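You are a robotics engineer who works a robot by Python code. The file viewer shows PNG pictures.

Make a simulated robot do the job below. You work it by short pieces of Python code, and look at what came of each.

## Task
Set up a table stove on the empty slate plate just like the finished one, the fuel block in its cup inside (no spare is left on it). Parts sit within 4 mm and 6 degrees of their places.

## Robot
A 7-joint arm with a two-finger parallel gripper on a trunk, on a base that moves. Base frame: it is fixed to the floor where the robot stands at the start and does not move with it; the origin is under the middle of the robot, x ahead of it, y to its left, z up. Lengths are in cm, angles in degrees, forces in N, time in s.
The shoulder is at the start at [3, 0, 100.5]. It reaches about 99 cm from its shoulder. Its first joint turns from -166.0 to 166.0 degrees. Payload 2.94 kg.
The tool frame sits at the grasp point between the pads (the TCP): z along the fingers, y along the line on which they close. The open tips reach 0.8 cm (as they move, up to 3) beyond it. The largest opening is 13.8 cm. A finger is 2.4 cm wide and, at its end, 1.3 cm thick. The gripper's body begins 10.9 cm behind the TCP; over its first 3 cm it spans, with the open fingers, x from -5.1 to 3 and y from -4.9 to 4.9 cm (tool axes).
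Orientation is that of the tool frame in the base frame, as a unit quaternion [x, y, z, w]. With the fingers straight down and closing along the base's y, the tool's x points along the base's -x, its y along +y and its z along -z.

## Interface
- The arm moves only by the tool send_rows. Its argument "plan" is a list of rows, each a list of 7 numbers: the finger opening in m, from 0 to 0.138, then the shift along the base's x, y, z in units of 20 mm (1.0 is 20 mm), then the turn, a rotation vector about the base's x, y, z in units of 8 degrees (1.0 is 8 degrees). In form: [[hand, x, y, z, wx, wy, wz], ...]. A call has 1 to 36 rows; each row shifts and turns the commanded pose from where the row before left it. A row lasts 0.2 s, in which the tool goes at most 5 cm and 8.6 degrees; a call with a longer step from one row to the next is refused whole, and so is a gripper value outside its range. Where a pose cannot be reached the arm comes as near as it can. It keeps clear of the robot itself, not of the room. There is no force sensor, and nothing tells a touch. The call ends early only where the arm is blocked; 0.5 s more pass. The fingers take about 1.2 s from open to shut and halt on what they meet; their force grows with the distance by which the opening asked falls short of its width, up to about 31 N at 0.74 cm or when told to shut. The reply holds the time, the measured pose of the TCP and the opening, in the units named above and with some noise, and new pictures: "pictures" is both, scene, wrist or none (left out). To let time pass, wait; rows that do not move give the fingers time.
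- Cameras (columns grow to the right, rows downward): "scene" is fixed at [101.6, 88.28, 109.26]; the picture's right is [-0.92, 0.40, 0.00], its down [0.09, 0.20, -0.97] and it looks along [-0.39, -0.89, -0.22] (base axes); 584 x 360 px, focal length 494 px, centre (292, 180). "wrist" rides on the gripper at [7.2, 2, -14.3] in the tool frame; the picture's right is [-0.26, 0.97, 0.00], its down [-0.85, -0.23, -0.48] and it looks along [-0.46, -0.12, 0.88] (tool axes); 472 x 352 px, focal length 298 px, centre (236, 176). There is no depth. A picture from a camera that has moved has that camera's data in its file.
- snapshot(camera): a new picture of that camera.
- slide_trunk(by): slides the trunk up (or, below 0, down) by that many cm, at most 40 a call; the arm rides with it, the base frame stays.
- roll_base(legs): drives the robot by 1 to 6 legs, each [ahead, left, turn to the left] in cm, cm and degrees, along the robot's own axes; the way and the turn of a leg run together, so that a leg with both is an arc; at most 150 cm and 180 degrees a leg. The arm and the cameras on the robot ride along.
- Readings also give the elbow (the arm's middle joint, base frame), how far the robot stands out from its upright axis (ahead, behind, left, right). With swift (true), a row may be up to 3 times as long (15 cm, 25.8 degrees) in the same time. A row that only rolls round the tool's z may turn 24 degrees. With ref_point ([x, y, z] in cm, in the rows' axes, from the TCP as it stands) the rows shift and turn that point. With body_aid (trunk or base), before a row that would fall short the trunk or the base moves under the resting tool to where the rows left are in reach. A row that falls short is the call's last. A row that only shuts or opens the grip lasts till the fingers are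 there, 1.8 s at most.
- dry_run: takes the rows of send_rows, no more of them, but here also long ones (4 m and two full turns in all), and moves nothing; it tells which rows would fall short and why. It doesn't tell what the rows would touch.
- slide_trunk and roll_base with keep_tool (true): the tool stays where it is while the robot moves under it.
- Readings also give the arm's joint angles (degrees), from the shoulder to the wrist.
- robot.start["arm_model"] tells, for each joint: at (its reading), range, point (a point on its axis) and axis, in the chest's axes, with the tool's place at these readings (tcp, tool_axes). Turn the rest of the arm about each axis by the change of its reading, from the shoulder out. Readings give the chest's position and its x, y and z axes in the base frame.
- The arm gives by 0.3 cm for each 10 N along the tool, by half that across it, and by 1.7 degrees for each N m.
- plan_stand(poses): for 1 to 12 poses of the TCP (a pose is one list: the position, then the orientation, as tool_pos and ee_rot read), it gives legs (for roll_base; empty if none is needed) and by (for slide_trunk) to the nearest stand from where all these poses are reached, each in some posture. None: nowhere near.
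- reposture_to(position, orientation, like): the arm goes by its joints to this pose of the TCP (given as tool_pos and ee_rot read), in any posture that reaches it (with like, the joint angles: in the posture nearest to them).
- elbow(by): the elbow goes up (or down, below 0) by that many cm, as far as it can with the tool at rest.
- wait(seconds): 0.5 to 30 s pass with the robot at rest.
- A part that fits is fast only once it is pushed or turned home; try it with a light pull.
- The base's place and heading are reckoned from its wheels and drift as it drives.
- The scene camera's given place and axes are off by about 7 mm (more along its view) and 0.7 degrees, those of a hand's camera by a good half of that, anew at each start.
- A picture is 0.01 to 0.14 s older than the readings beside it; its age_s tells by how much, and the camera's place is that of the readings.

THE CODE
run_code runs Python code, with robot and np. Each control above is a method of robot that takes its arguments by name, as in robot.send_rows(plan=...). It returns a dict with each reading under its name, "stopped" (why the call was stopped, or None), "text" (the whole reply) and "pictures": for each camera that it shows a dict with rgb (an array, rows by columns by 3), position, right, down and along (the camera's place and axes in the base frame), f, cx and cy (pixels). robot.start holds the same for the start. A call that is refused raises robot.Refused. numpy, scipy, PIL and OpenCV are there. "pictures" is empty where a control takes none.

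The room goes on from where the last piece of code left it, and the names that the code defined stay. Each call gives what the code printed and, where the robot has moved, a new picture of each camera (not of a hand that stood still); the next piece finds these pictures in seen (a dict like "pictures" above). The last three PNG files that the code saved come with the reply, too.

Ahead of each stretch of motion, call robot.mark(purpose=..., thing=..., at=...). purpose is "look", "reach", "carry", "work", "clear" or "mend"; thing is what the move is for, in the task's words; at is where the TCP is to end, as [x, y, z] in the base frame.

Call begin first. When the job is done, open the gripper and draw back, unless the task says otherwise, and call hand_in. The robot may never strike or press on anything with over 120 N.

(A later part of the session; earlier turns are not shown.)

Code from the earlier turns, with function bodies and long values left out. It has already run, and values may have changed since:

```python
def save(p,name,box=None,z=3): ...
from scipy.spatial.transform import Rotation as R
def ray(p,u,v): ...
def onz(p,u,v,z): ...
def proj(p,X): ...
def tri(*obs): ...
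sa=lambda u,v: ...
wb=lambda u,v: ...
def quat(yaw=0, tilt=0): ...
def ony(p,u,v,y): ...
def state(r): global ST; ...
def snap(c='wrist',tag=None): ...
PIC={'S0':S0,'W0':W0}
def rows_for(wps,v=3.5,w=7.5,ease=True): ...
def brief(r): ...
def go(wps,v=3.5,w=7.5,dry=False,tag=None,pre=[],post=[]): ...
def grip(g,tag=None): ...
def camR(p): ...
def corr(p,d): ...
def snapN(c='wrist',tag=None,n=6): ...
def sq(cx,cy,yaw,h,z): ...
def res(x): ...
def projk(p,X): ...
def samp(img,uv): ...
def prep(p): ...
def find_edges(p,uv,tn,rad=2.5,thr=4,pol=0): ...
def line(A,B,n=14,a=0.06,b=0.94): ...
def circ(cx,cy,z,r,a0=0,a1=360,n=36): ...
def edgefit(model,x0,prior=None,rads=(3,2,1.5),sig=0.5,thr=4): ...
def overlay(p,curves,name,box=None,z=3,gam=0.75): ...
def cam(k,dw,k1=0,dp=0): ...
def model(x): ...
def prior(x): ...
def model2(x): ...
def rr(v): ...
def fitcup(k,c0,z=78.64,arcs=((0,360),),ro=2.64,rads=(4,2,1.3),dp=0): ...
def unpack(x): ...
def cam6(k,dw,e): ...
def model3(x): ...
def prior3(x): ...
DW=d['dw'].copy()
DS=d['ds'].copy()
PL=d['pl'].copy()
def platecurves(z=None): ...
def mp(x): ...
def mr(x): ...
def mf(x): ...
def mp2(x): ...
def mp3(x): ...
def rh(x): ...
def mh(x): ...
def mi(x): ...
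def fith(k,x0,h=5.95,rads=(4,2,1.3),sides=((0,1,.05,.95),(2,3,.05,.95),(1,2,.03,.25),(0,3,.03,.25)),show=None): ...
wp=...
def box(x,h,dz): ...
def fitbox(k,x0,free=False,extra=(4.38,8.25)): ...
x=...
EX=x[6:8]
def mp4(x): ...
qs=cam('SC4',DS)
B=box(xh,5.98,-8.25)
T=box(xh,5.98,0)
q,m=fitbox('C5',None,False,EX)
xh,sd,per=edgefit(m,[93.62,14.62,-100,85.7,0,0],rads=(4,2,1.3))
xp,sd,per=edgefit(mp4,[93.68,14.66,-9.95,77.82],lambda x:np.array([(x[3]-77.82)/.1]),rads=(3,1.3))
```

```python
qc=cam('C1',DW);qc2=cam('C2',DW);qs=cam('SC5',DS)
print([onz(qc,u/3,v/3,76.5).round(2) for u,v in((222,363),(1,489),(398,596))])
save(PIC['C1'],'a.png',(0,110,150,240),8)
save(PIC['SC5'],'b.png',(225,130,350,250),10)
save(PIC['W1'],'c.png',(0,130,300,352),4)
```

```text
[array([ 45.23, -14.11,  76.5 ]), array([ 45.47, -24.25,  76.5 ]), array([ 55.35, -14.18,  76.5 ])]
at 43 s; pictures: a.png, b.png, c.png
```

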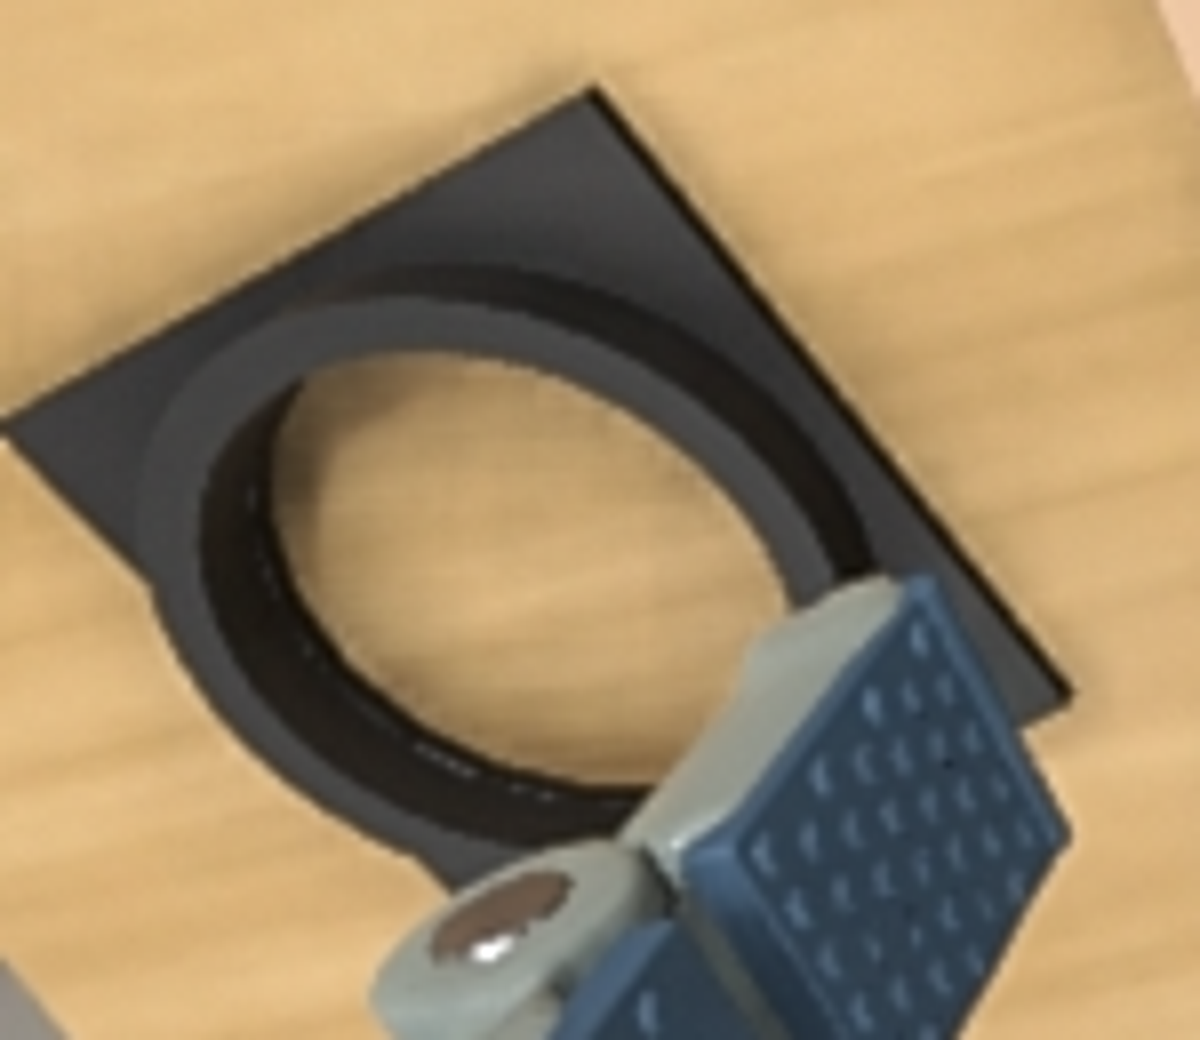

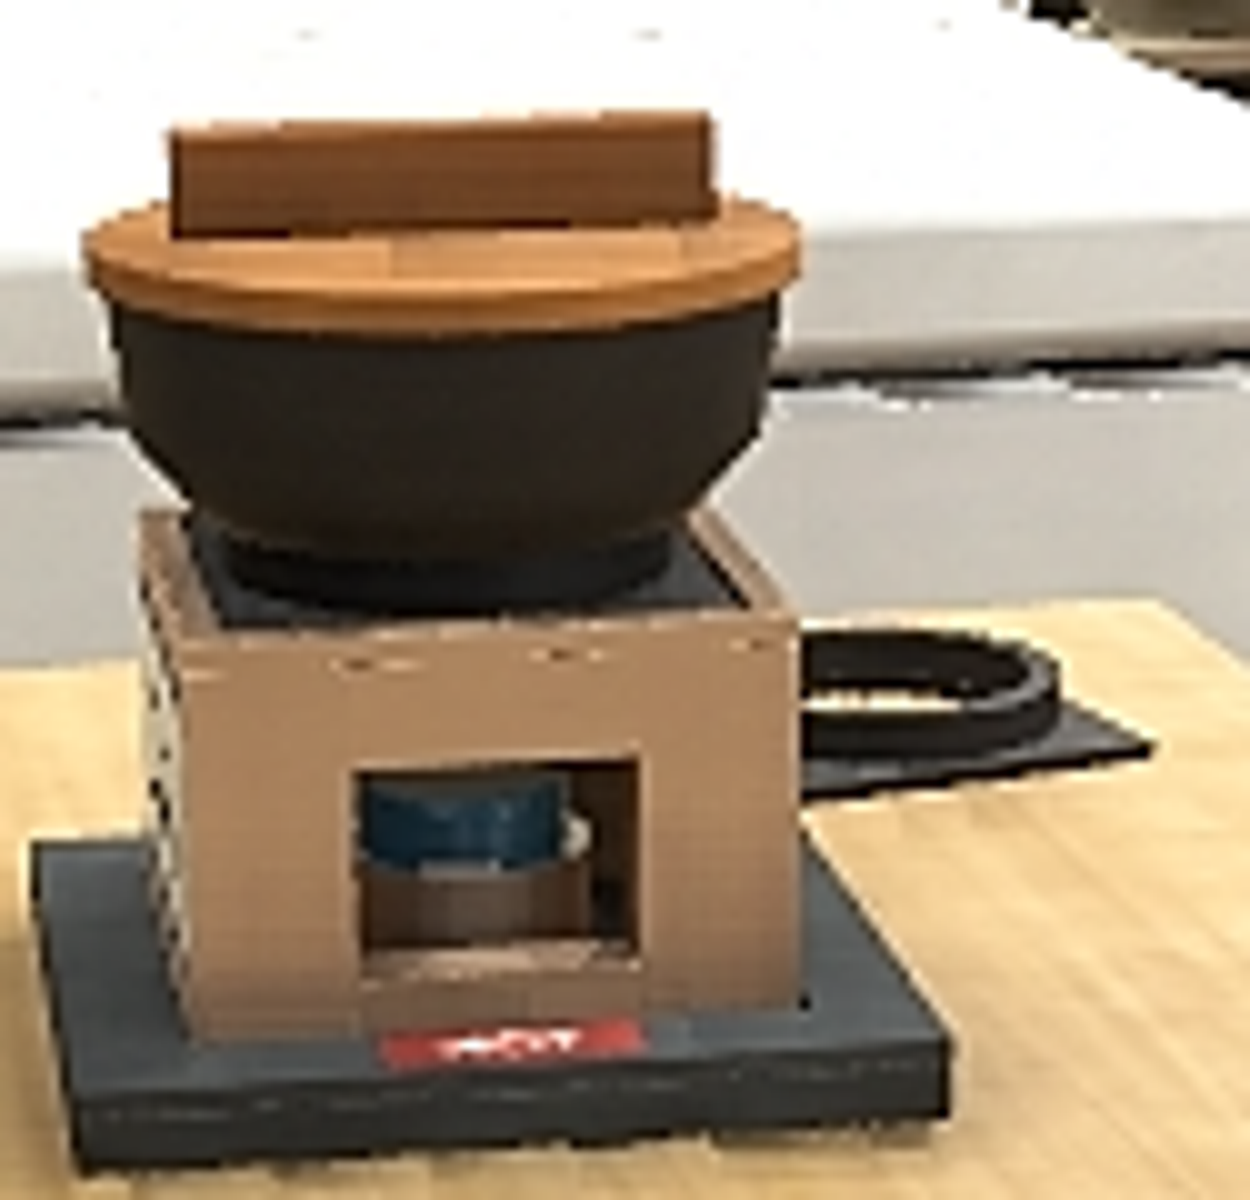

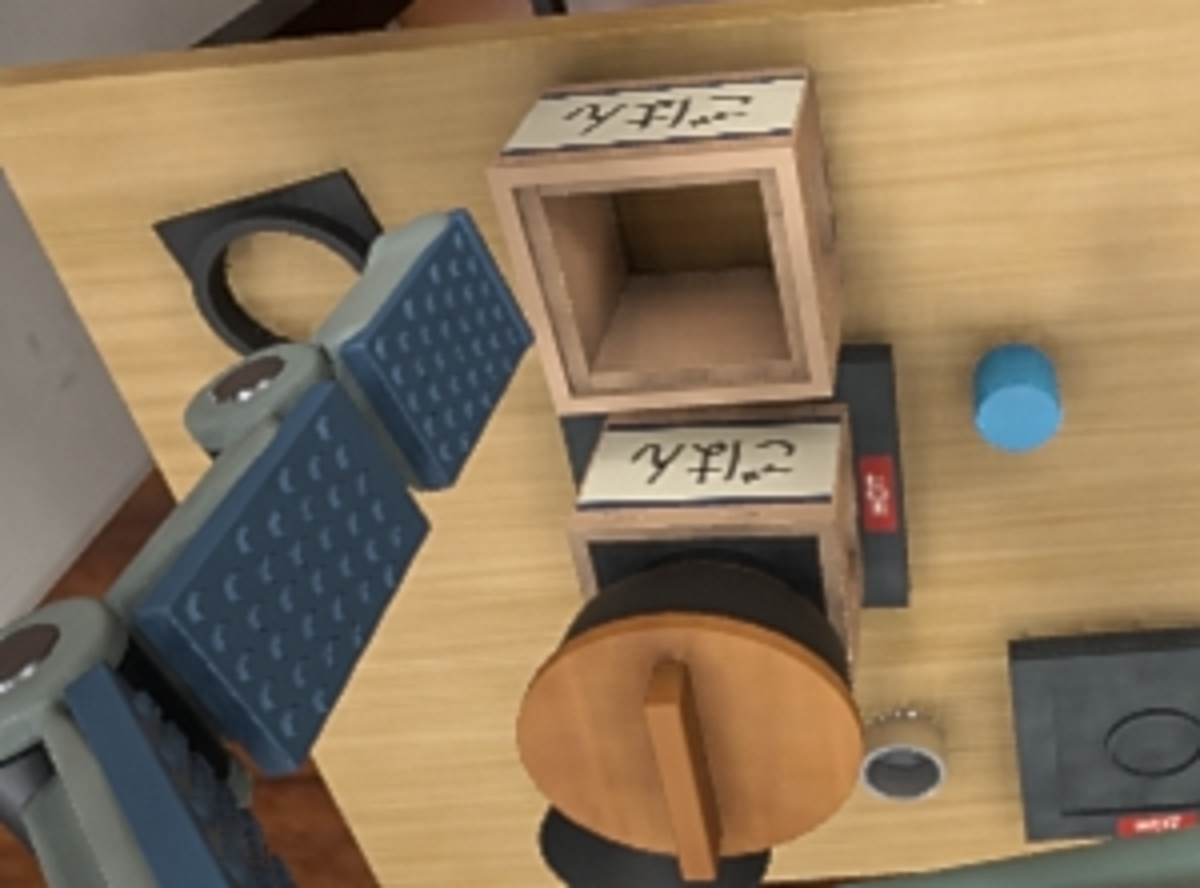

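```python
print([tri((cam('W0',DW),u,v),(cam('SC5',DS),a,b)) for u,v,a,b in[(470/3,1035/3,225+71.3,130+11.5)]])
robot.mark(purpose='clear',thing='stove housing',at=[93.3,14.5,89])
go([((93.44,14.53,88),None,13.8),((92.5,14,92),None,13.8)],v=3,pre=[[0.138,0,0,0,0,0,0]],tag='C6')
save(PIC['C6'],'a.png',None,3)
robot.mark(purpose='reach',thing='trivet ring',at=[50.4,-19.2,79.1])
go([((85,9,101),quat(-88),11.5),((68,-3,104),quat(-68),11.5)],v=4,tag='D0')
save(PIC['D0'],'b.png',None,3)
```

```text
[(array([62.42, -0.93, 93.99]), [0.85, 0.85])]
t 45.0 pos [92.72, 14.14, 91.83] cmd [92.5 14.  92. ] ypr [-99.7   0.2   0. ] open 13.81 j [-3.5, 54.3, -18.7, 55.8, 15.7, 72.2, 87.2] stop None
t 47.6 pos [68.09, -2.95, 104.03] cmd [ 68.  -3. 104.] ypr [-67.8   0.1  -0.1] open 11.48 j [12.6, 16.1, -20.4, 98.7, 5.9, 66.2, 33.3] stop None
at 48 s; pictures: scene, wrist, a.png, b.png
```

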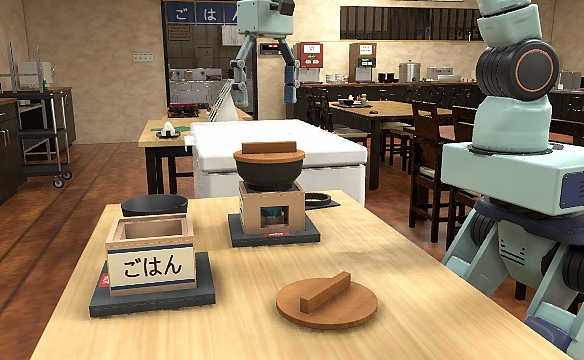

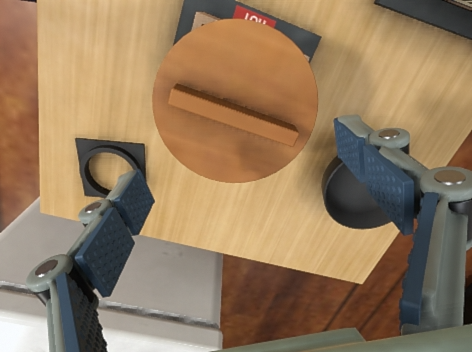

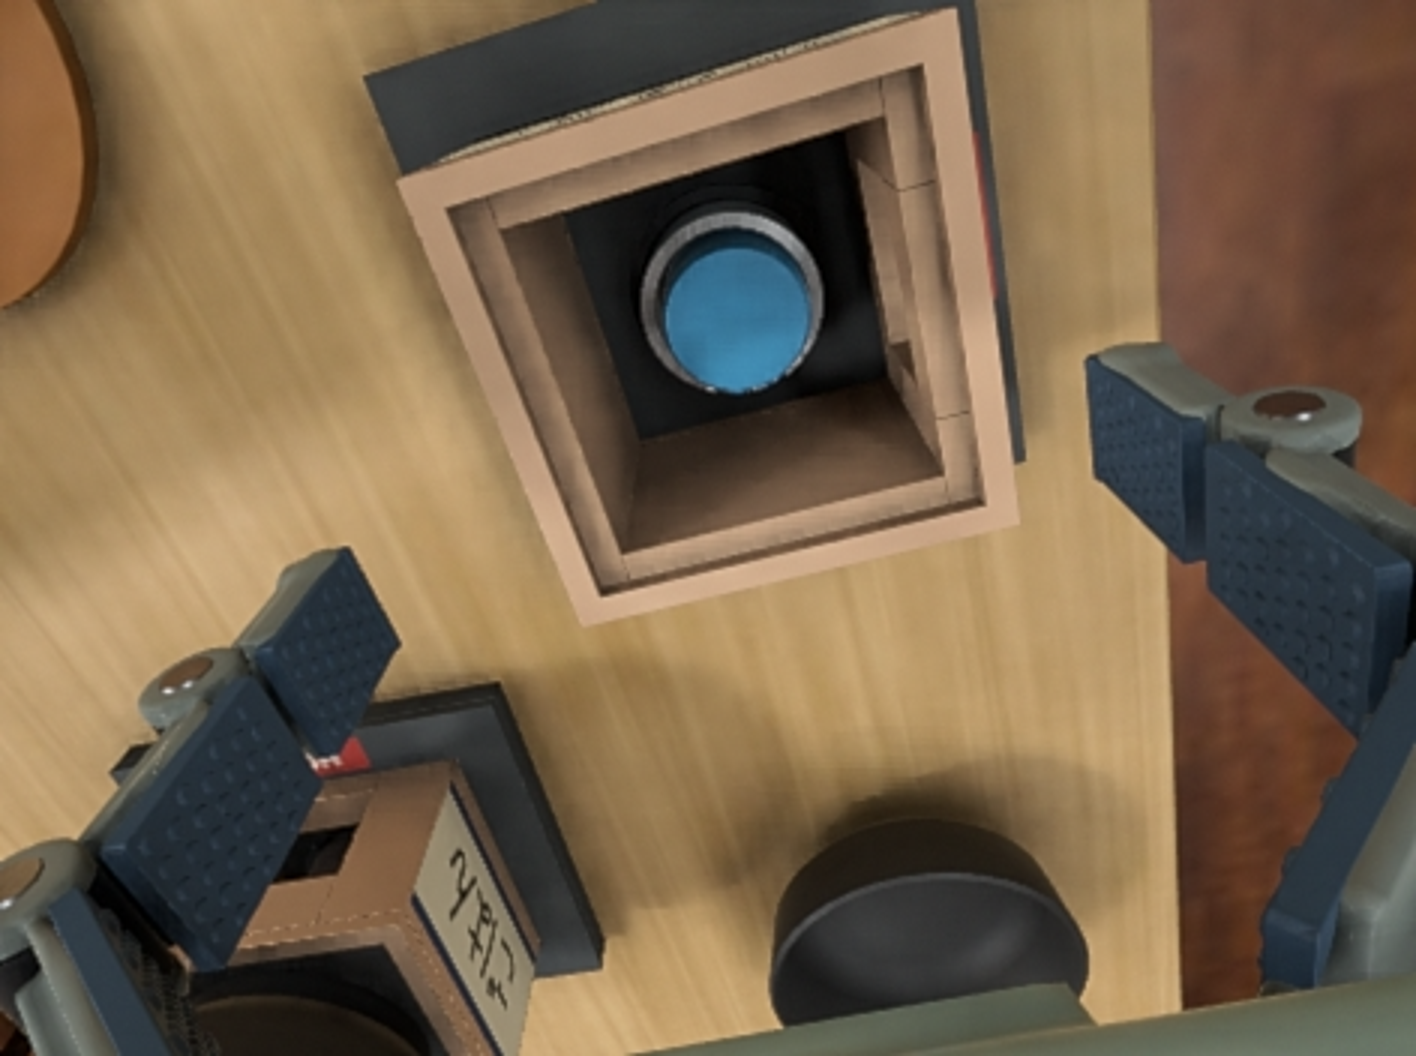

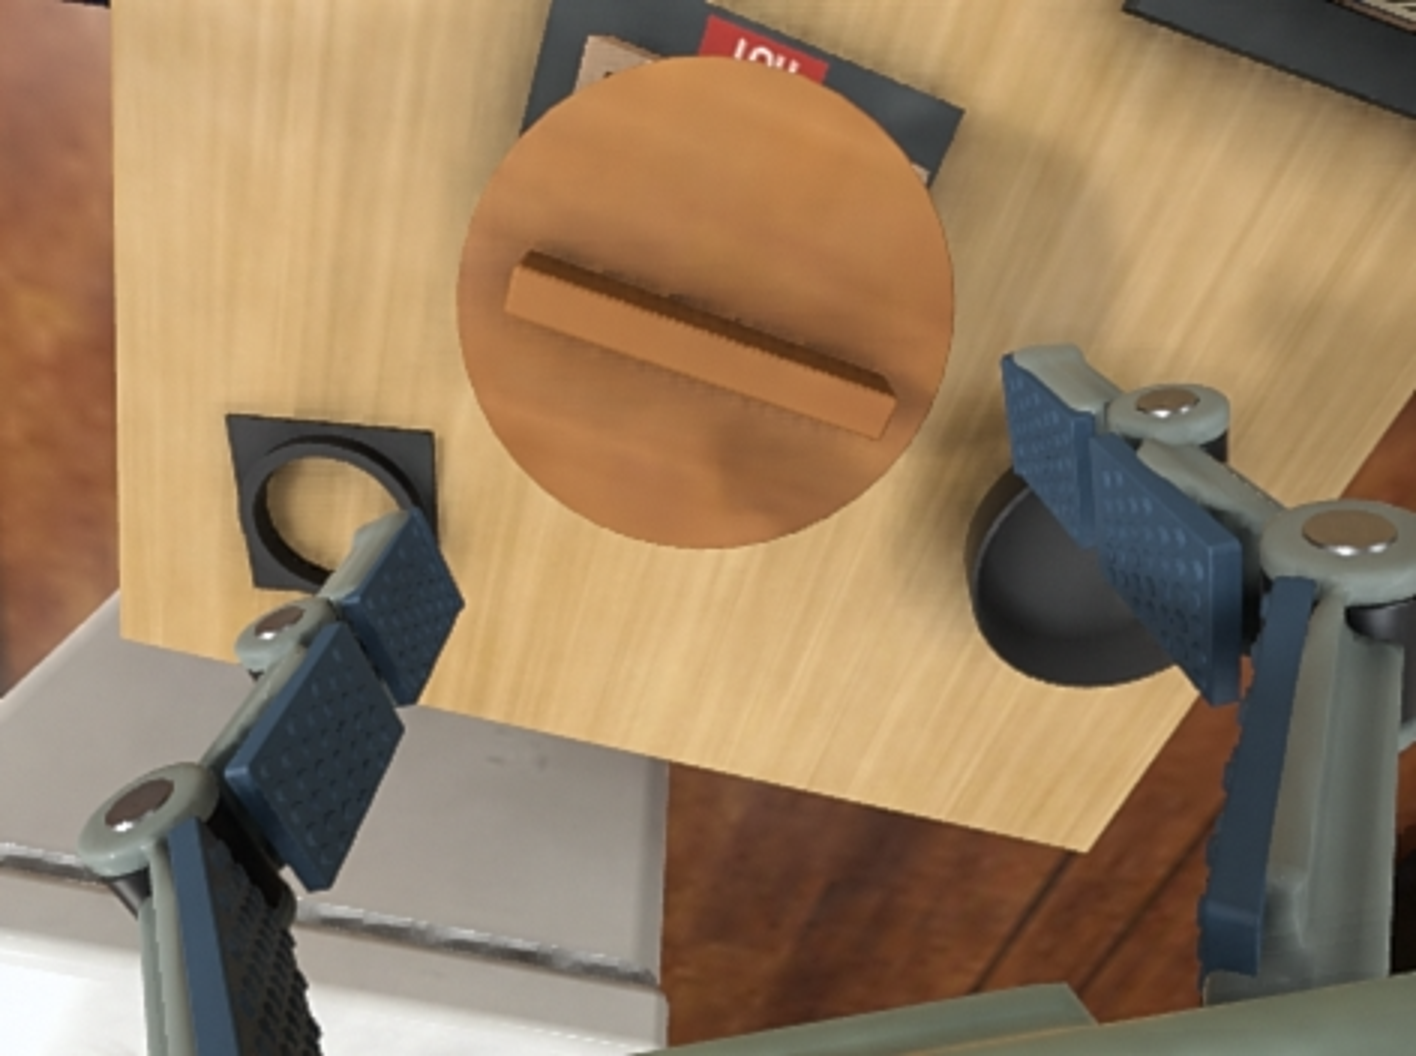

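```python
qd=cam('D0',DW);qs=cam('SD0',DS);qb=cam('B1',DW)
h1=tri((qd,510/3,290/3),(qs,225+71.3,130+11.5));h2=tri((qd,888/3,418/3),(qs,225+16.8,130+13.0));print(h1,h2)
zz=(h1[0][2]+h2[0][2])/2
a,b=onz(qd,503/3,314/3,zz),onz(qd,880/3,439/3,zz);c,d_=onz(qd,514/3,267/3,zz),onz(qd,896/3,398/3,zz)
print('handle dir',np.degrees(np.arctan2(*(b-a)[1::-1])),np.degrees(np.arctan2(*(d_-c)[1::-1])),'centre',(a+b+c+d_)/4,'len',np.linalg.norm(b-a),'w',np.linalg.norm(c-a))
a,b=onz(qb,670/3,618/3,77.8),onz(qb,1282/3,503/3,77.8);dv=(b-a)/np.linalg.norm(b-a);print('ref plate dir',np.degrees(np.arctan2(*(b-a)[1::-1])),np.linalg.norm(b-a),'centre',(a+b)/2+8.49*np.array([dv[1],-dv[0],0]))
x,sd,per=edgefit(lambda x:[(qd,circ(x[0],x[1],x[2],x[3],-190,30,40)),(qs,circ(x[0],x[1],x[2],x[3],-150,-130,4)),(qs,circ(x[0],x[1],x[2]-x[4],x[3],20,120,20))],[68.3,-2.4,92.2,7.3,0.8],lambda x:np.array([(x[4]-.8)/.1]),rads=(5,3,1.5));print('ref lid',x.round(2),per)
print([onz(qd,u/3,v/3,76.5).round(2) for u,v in((227,417),(435,434),(253,587))])
go([((55,-14,99),quat(-52),11.5),((50.9,-18.6,90),quat(-44.5),11.5),((50.4,-19.2,83.5),None,11.5)],v=3.6,tag='D1')
save(PIC['D1'],'a.png',None,3)
```

```text
(array([62.69, -1.5 , 94.66]), [0.06, 0.06]) (array([73.35, -3.87, 94.74]), [0.02, 0.02])
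handle dir -12.47009203767342 -12.58756130763069 centre [68.04434748 -2.72624194 94.7       ] len 10.967645761196328 w 1.2974056317494793
ref plate dir -13.11786136688836 16.83343527257126 centre [67.86043971 -2.80530097 77.8       ]
ref lid [68.07 -2.7  92.68  7.22  0.87] [(40, 0.01, 0.11), (4, -0.28, 0.38), (20, 0.0, 0.13)]
[array([ 45.41, -14.33,  76.5 ]), array([ 55.67, -14.05,  76.5 ]), array([ 45.45, -24.39,  76.5 ])]
t 50.3 pos [50.29, -19.19, 83.36] cmd [ 50.4 -19.2  83.5] ypr [-44.7  -0.    0.1] open 11.48 j [44.8, 33.5, -18.8, 112.6, 17.3, 36.8, -30.0] stop None
at 50 s; pictures: scene, wrist, a.png
```

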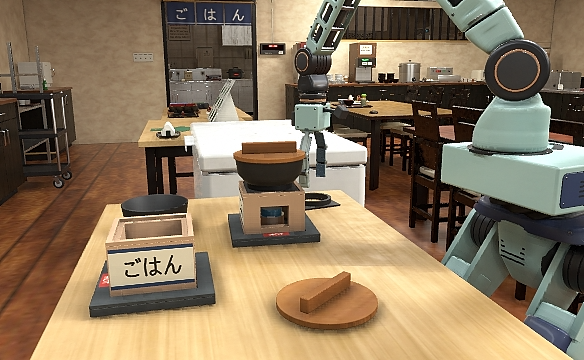

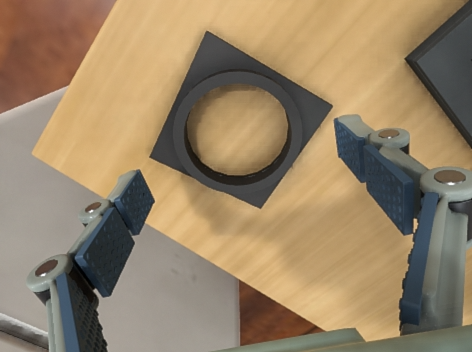

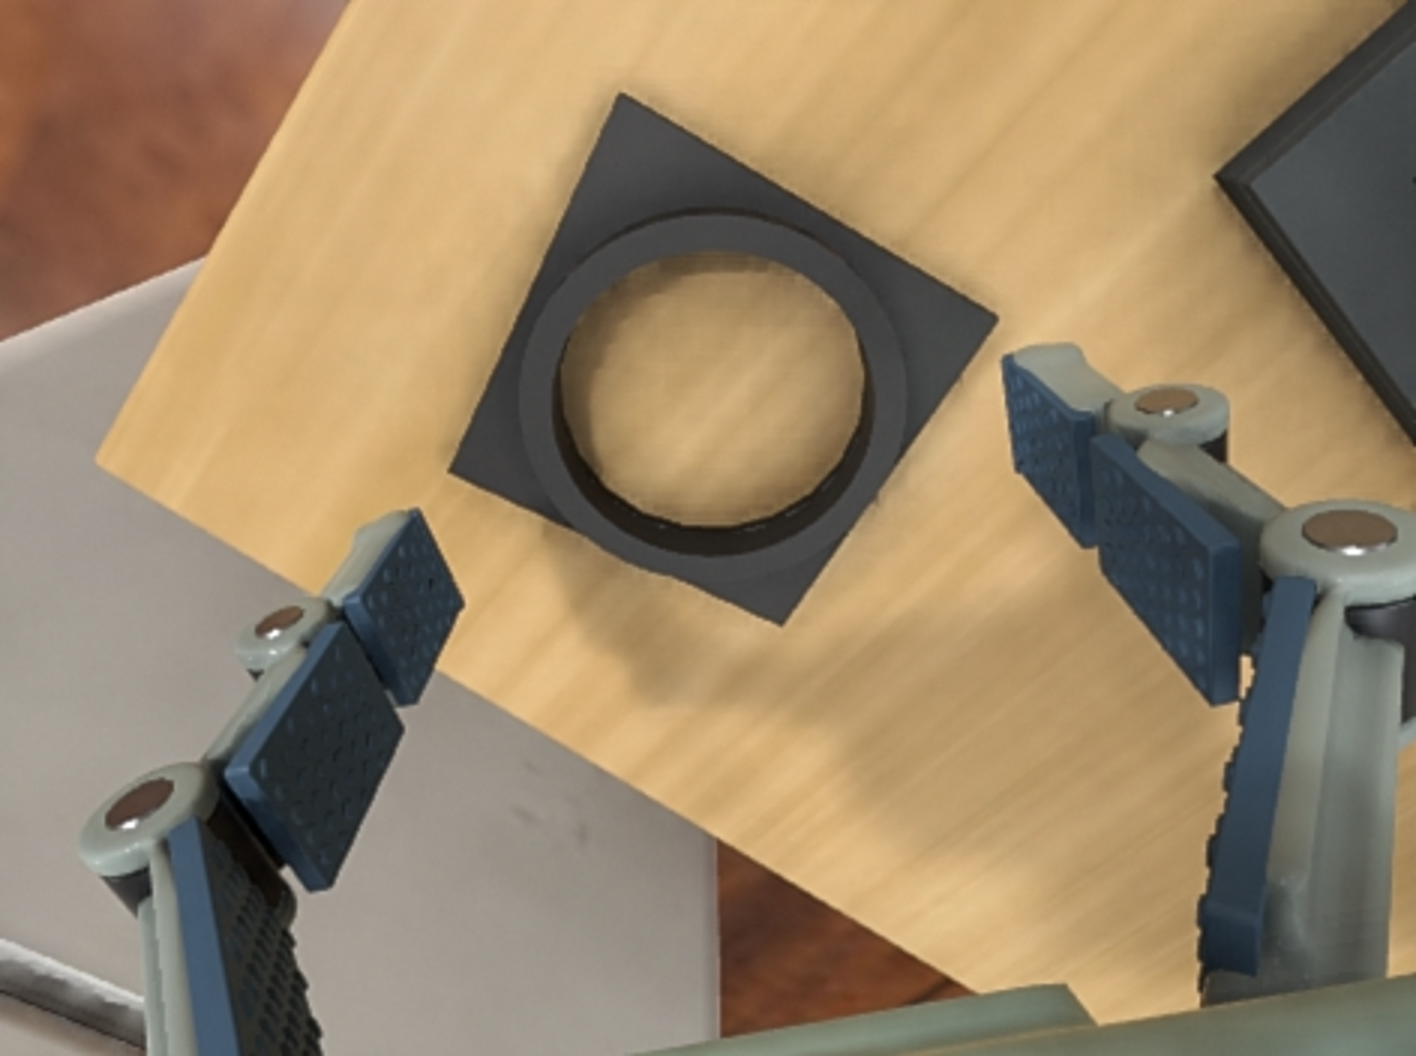

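```python
q1=cam('D1',DW)
def sh(q,d): q=dict(q);q['position']=q['position']+d;return q
def mt(x):
    cx,cy,yaw,h,z,th,ro,ri,zc=x[:9];T=sq(cx,cy,yaw,h,z);B=sq(cx,cy,yaw,h,z-th);a=sh(qc,x[9:12]);b=sh(qd,x[12:15]);c=sh(qc2,x[15:18])
    return [(q1,line(T[0],T[1],12)),(q1,line(T[1],T[2],12)),(q1,line(T[2],T[3],8,.05,.3)),(q1,line(T[2],T[3],6,.8,.95)),(q1,line(T[3],T[0],6,.03,.25)),(q1,line(T[3],T[0],6,.75,.95)),
      (q1,circ(cx,cy,zc,ri,70,190,16)),(q1,circ(cx,cy,zc,ri,-110,30,16)),(q1,circ(cx,cy,zc,ro,110,160,8)),
      (a,line(T[0],T[1],12)),(a,line(B[1],B[2],12)),(a,line(T[0],T[3],5,.02,.15)),(a,circ(cx,cy,zc,ri,90,190,14)),(a,circ(cx,cy,zc,ro,-100,-70,6)),(a,circ(cx,cy,zc,ro,90,170,10)),
      (b,line(B[1],B[2],10)),(b,line(T[0],T[1],10)),(b,circ(cx,cy,zc,ri,20,140,12)),(c,line(B[1],B[2],10,.05,.6))]
xt,sd,per=edgefit(mt,np.r_[50.45,-19.25,0.5,5.08,76.5,0.4,4.45,3.65,77.7,np.zeros(9)],lambda x:np.r_[x[9:18]/.1,(x[5]-.4)/.1],rads=(3,2,1.3));print(xt.round(2),sd.round(2),per)
ms=mt(xt)
overlay(q1,[m[1] for m in ms[:9]]+[circ(xt[0],xt[1],xt[8],xt[6])],'a.png',(140,20,350,220),5,0.6)
overlay(ms[9][0],[m[1] for m in ms[9:15]],'b.png',(0,110,150,240),7,0.6)
```

```text
[ 50.46 -19.17   1.14   5.09  76.42   0.32   4.58   3.83  77.67   0.06   0.05  -0.08  -0.01   0.07  -0.06  -0.     0.01  -0.01] [0.02 0.03 0.09 0.03 0.11 0.05 0.02 0.02 0.1  0.02 0.07 0.06 0.06 0.05 0.09 0.1  0.08 0.08] [(12, -0.06, 0.07), (12, 0.15, 0.06), (8, -0.09, 0.07), (6, -0.2, 0.03), (6, 0.07, 0.12), (6, 0.06, 0.09), (16, 0.04, 0.3), (16, -0.01, 0.07), (8, 0.08, 0.06), (12, -0.04, 0.05), (12, -0.03, 0.03), (3, -0.21, 0.03), (14, -0.06, 0.14), (6, -0.07, 0.04), (10, -0.11, 0.11), (10, -0.03, 0.12), (10, 0.04, 0.29), (12, -0.04, 0.22), (10, -0.01, 0.05)]
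at 50 s; pictures: a.png, b.png
```

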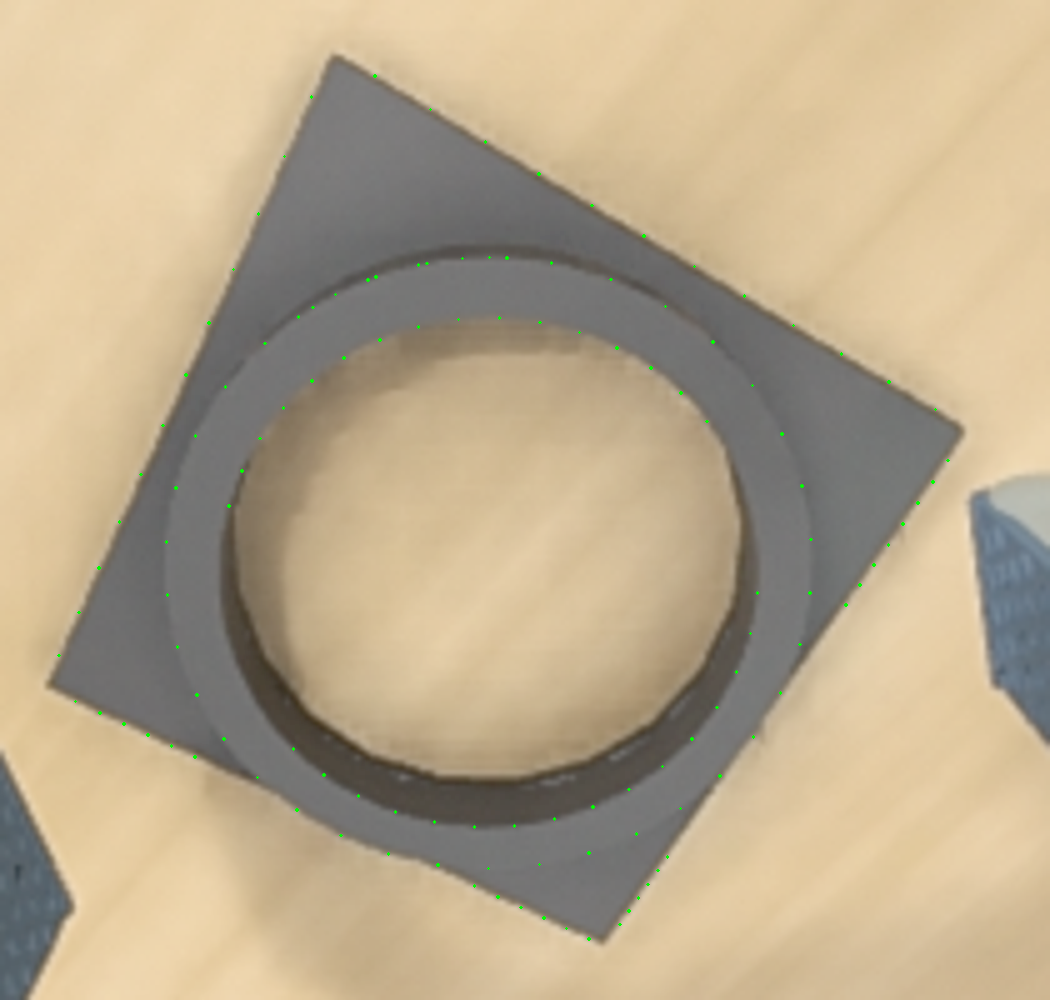

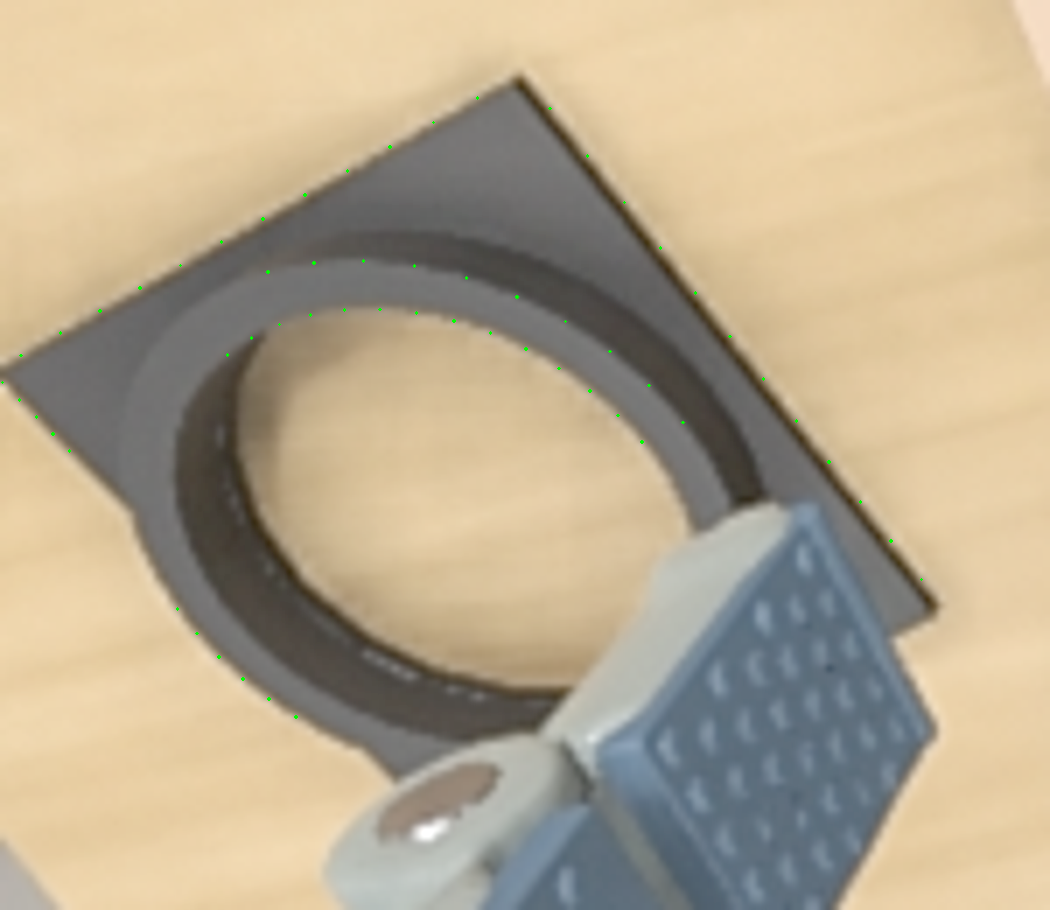

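```python
TR=xt[:9].copy()
def tcurves(x,sel):
    Rm=R.from_euler('xyz',[x[4],x[5],x[2]],degrees=True);o=np.array([x[0],x[1],x[3]])
    T=Rm.apply(sq(0,0,0,TR[3],0))+o
    out=[line(T[i],T[j],8,a,b) for i,j,a,b in sel]
    out+=[Rm.apply(circ(0,0,TR[8]-TR[4],TR[7],a,b,16))+o for a,b in((80,180),(-100,20))]
    return out
SEL=((0,1,.3,.95),(1,2,.05,.7),(2,3,.8,.95),(3,0,.03,.2))
def fittr(k,x0,sel=SEL,rads=(4,2,1.3),tp=0.3,thr=4):
    q=cam(k,DW)
    x,sd,per=edgefit(lambda x:[(q,c) for c in tcurves(x,sel)],x0,lambda x:x[4:6]/tp,rads=rads,thr=thr);print('trivet',x.round(2),per);return x
r=go([((50.46,-19.17,79.05),quat(-43.9),11.5)],v=1.8,tag='D2')
x=fittr('D2',[50.46,-19.17,1.1,76.42,0,0])
if abs(r['tool_pos'][2]-79.05)<0.3 and np.linalg.norm(x[:2]-[50.46,-19.17])<0.35:
    grip(8.3,tag='D3');x=fittr('D3',x)
    overlay(cam('D3',DW),tcurves(x,SEL),'a.png',(100,20,380,270),4,0.6)
    save(PIC['SD3'],'b.png',(285,160,355,220),14)
```

```text
t 51.5 pos [50.54, -19.23, 79.15] cmd [ 50.46 -19.17  79.05] ypr [-44.    0.1   0. ] open 11.48 j [46.8, 38.7, -16.1, 112.5, 19.5, 31.4, -32.1] stop None
trivet [ 50.44 -19.17   1.05  76.35   0.07   0.01] [(8, -0.12, 0.16), (8, 0.25, 0.11), (8, -0.03, 0.04), (8, 0.05, 0.12), (16, 0.02, 0.21), (16, 0.01, 0.13)]
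t 52.3 pos [50.56, -19.25, 79.15] cmd [ 50.46 -19.17  79.05] ypr [-43.7   0.   -0. ] open 9.19 j [46.8, 38.7, -16.1, 112.5, 19.3, 31.4, -32.4] stop None
trivet [ 50.42 -19.05   0.98  76.36   0.02   0.01] [(8, -0.09, 0.11), (8, 0.15, 0.07), (8, -0.0, 0.04), (8, 0.02, 0.09), (16, -0.02, 0.2), (16, 0.03, 0.13)]
at 52 s; pictures: scene, wrist, a.png, b.png
```

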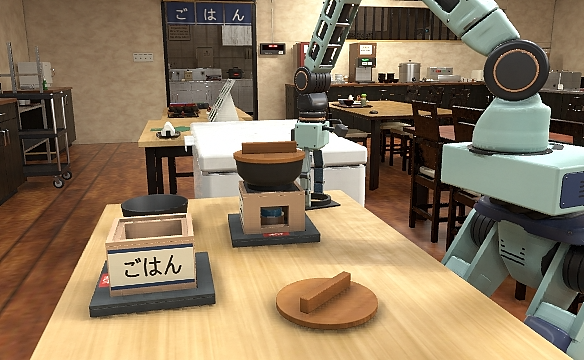

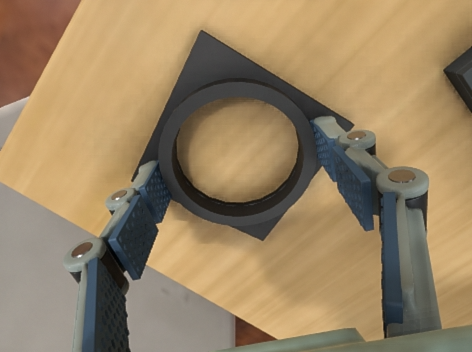

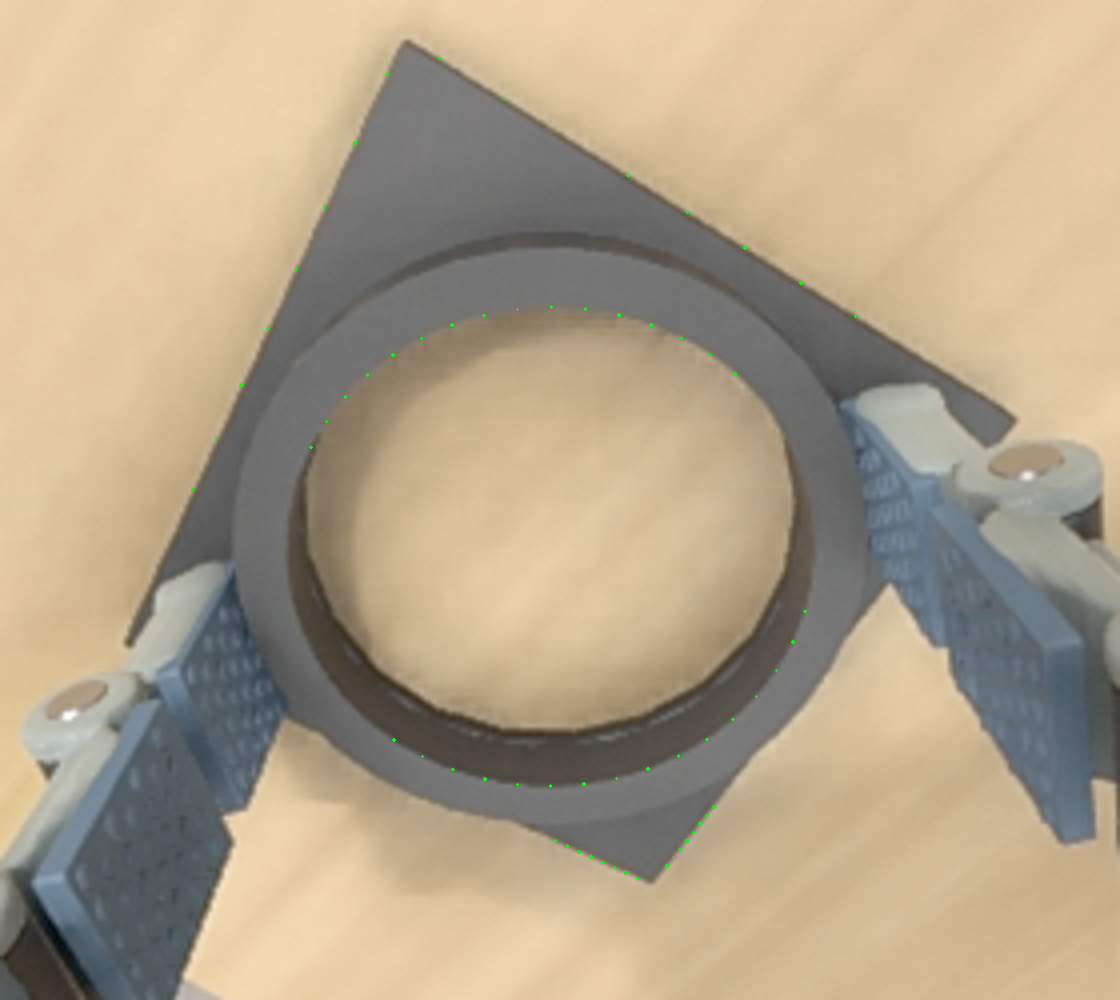

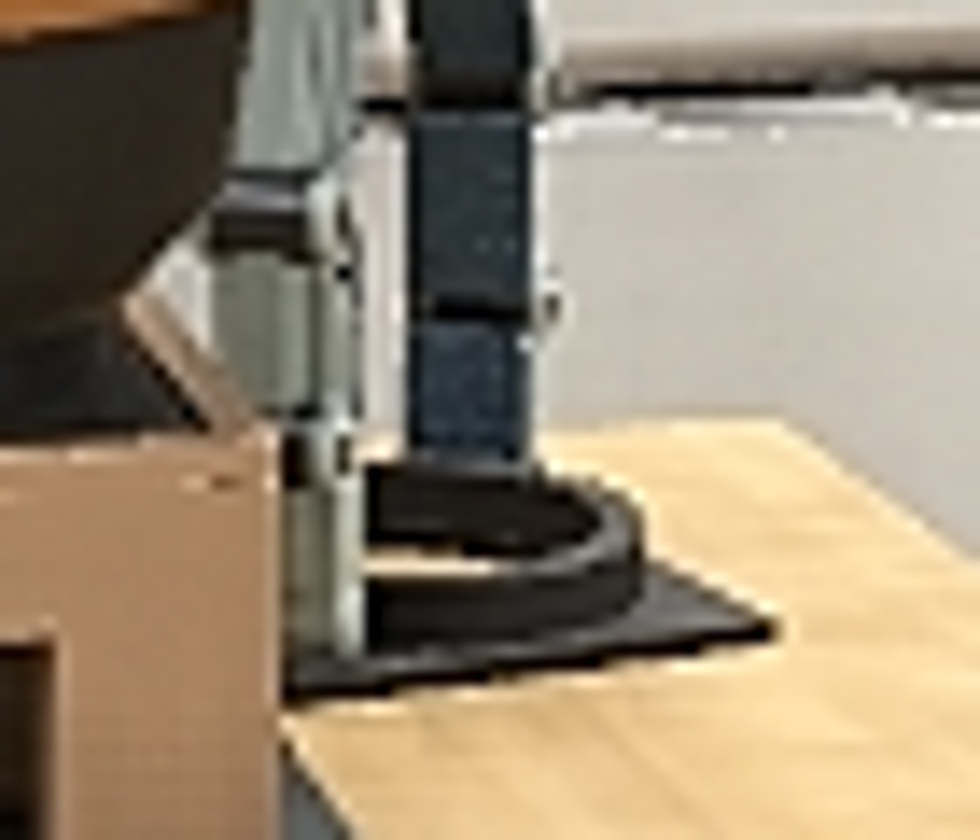

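```python
robot.mark(purpose='carry',thing='trivet ring',at=[93.5,14.55,88.2])
wp=[((50.6,-19,85),None,None),((52,-17.5,95),None,None),((57,-12.5,101.5),quat(-46),None),((68,-3,102),quat(-49),None),((81,6.5,100),quat(-53),None),((91.5,13.3,94),quat(-54.7),None),((93.5,14.55,91.5),None,None),((93.5,14.55,89.7),None,None)]
r=go(wp,v=3.3,tag='D4')
save(PIC['D4'],'a.png',None,3)
save(PIC['SD4'],'b.png',(85,170,225,300),8)
```

```text
t 57.9 pos [93.64, 14.56, 89.69] cmd [93.5  14.55 89.7 ] ypr [-54.6   0.   -0.3] open 9.19 j [-0.8, 56.7, -12.2, 53.7, 10.6, 70.4, 45.3] stop None
at 58 s; pictures: scene, wrist, a.png, b.png
```

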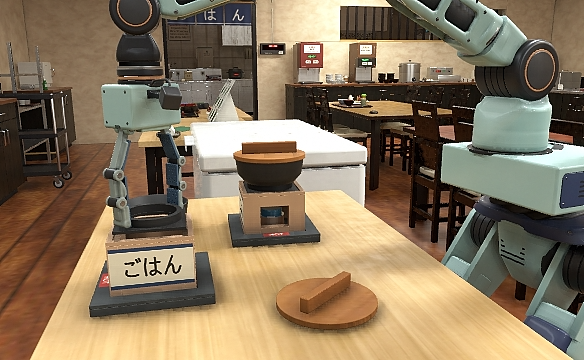

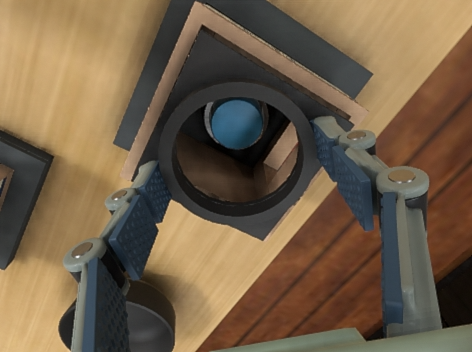

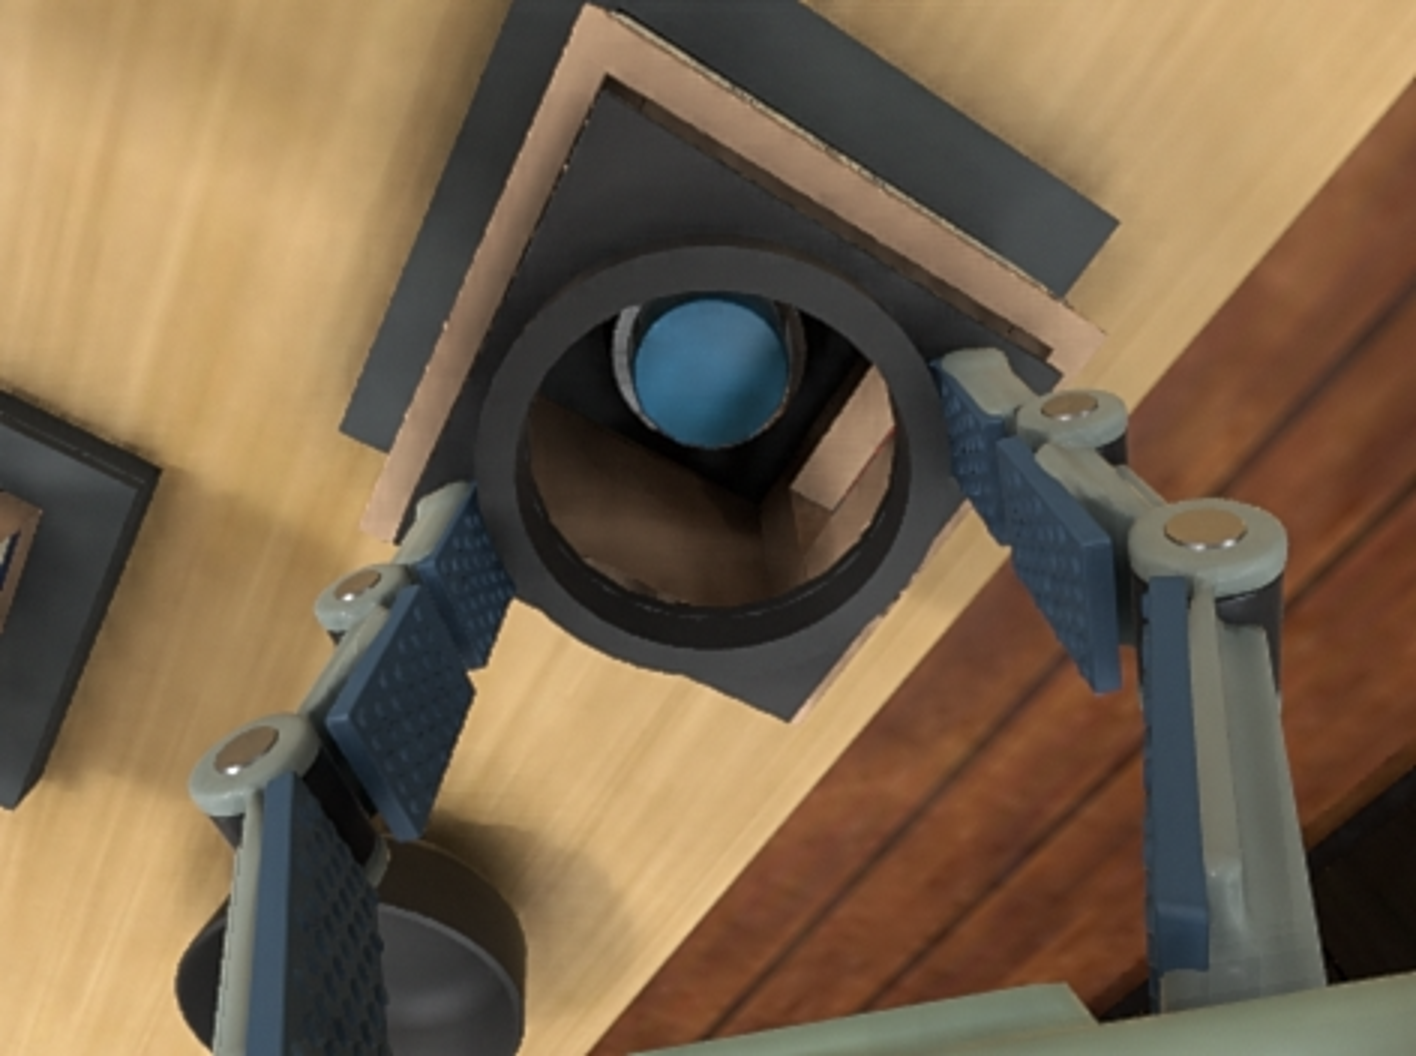

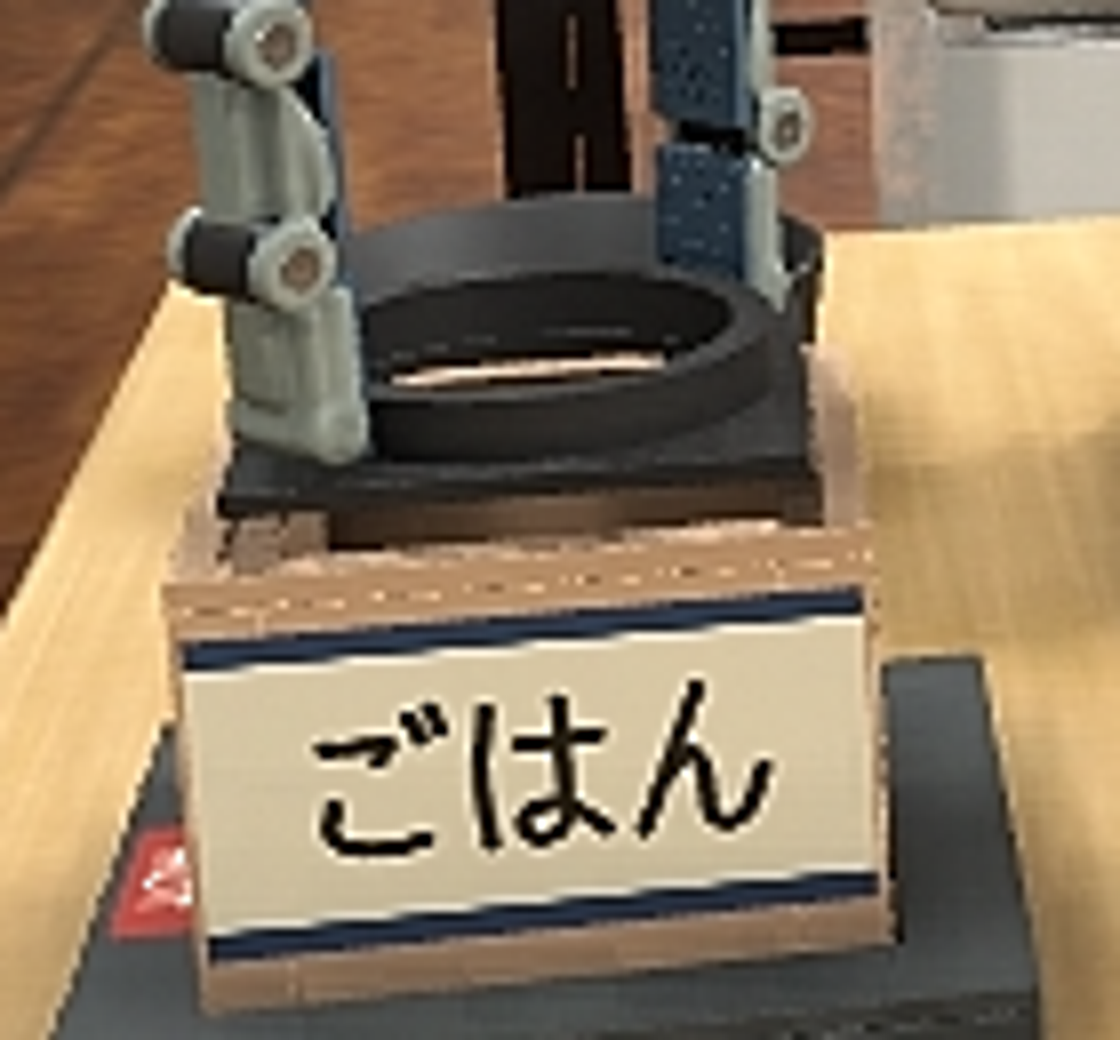

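```python
# trivet pose in the camera, carried over from the picture at the grip
def carry_pose(k0,x,k1):
    a,b=cam(k0,DW),cam(k1,DW);Ma,Mb=camR(a),camR(b)
    o=b['position']+Mb@Ma.T@(np.array([x[0],x[1],x[3]])-a['position'])
    e=R.from_matrix(Mb@Ma.T@R.from_euler('xyz',[x[4],x[5],x[2]],degrees=True).as_matrix()).as_euler('xyz',degrees=True)
    return np.array([o[0],o[1],e[2],o[2],e[0],e[1]])
xD3=x.copy();xt4=carry_pose('D3',xD3,'D4');print('carried',xt4.round(2))
xt4b=fittr('D4',xt4,rads=(1.3,1.3),thr=3)
q=cam('D4',DW)
def mh2(x):
    T=sq(x[0],x[1],x[2],5.98,x[3]);I=sq(x[0],x[1],x[2],5.22,x[3])
    return [(q,line(T[0],T[1],16,.03,.95)),(q,line(I[1],I[2],16)),(q,line(T[2],T[3],5,.02,.12)),(q,line(T[2],T[3],8,.5,.9)),(q,line(T[0],T[3],4,.02,.06)),(q,line(T[1],T[2],4,.94,.99))]
xh,sd,per=edgefit(mh2,[93.65,14.7,-9.75,85.8],rads=(3,2,1.2));print('housing',xh.round(2),per)
def mp5(x):
    O=sq(x[0],x[1],x[2],PL[3],x[3]);return [(q,line(O[0],O[1],14,.03,.7)),(q,line(O[1],O[2],14,.45,.95)),(q,line(O[2],O[3],6,.02,.15)),(q,line(O[0],O[3],4,.02,.08))]
xp,sd,per=edgefit(mp5,[93.68,14.66,-9.95,77.82],rads=(3,1.3));print('plate',xp.round(2),per)
overlay(q,tcurves(xt4,SEL)+[m[1] for m in mh2(xh)],'a.png',(100,0,390,250),4.5,0.6)
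```

```text
carried [93.79 14.61 -9.98 87.07 -0.15 -0.14]
trivet [93.76 14.62 -9.76 87.12  0.08  0.11] [(7, 0.27, 0.15), (5, 0.27, 0.33), (8, 0.07, 0.04), (8, 0.05, 0.07), (16, 0.1, 0.2), (16, 0.1, 0.12)]
housing [93.77 14.67 -9.62 85.9 ] [(16, -0.01, 0.18), (16, 0.06, 0.13), (4, -0.07, 0.17), (7, 0.23, 0.45), (4, -0.11, 0.24), (4, -0.06, 0.31)]
plate [93.72 14.65 -9.9  77.84] [(14, -0.04, 0.11), (14, 0.02, 0.07), (6, 0.02, 0.21), (4, -0.02, 0.09)]
at 58 s; pictures: a.png
```

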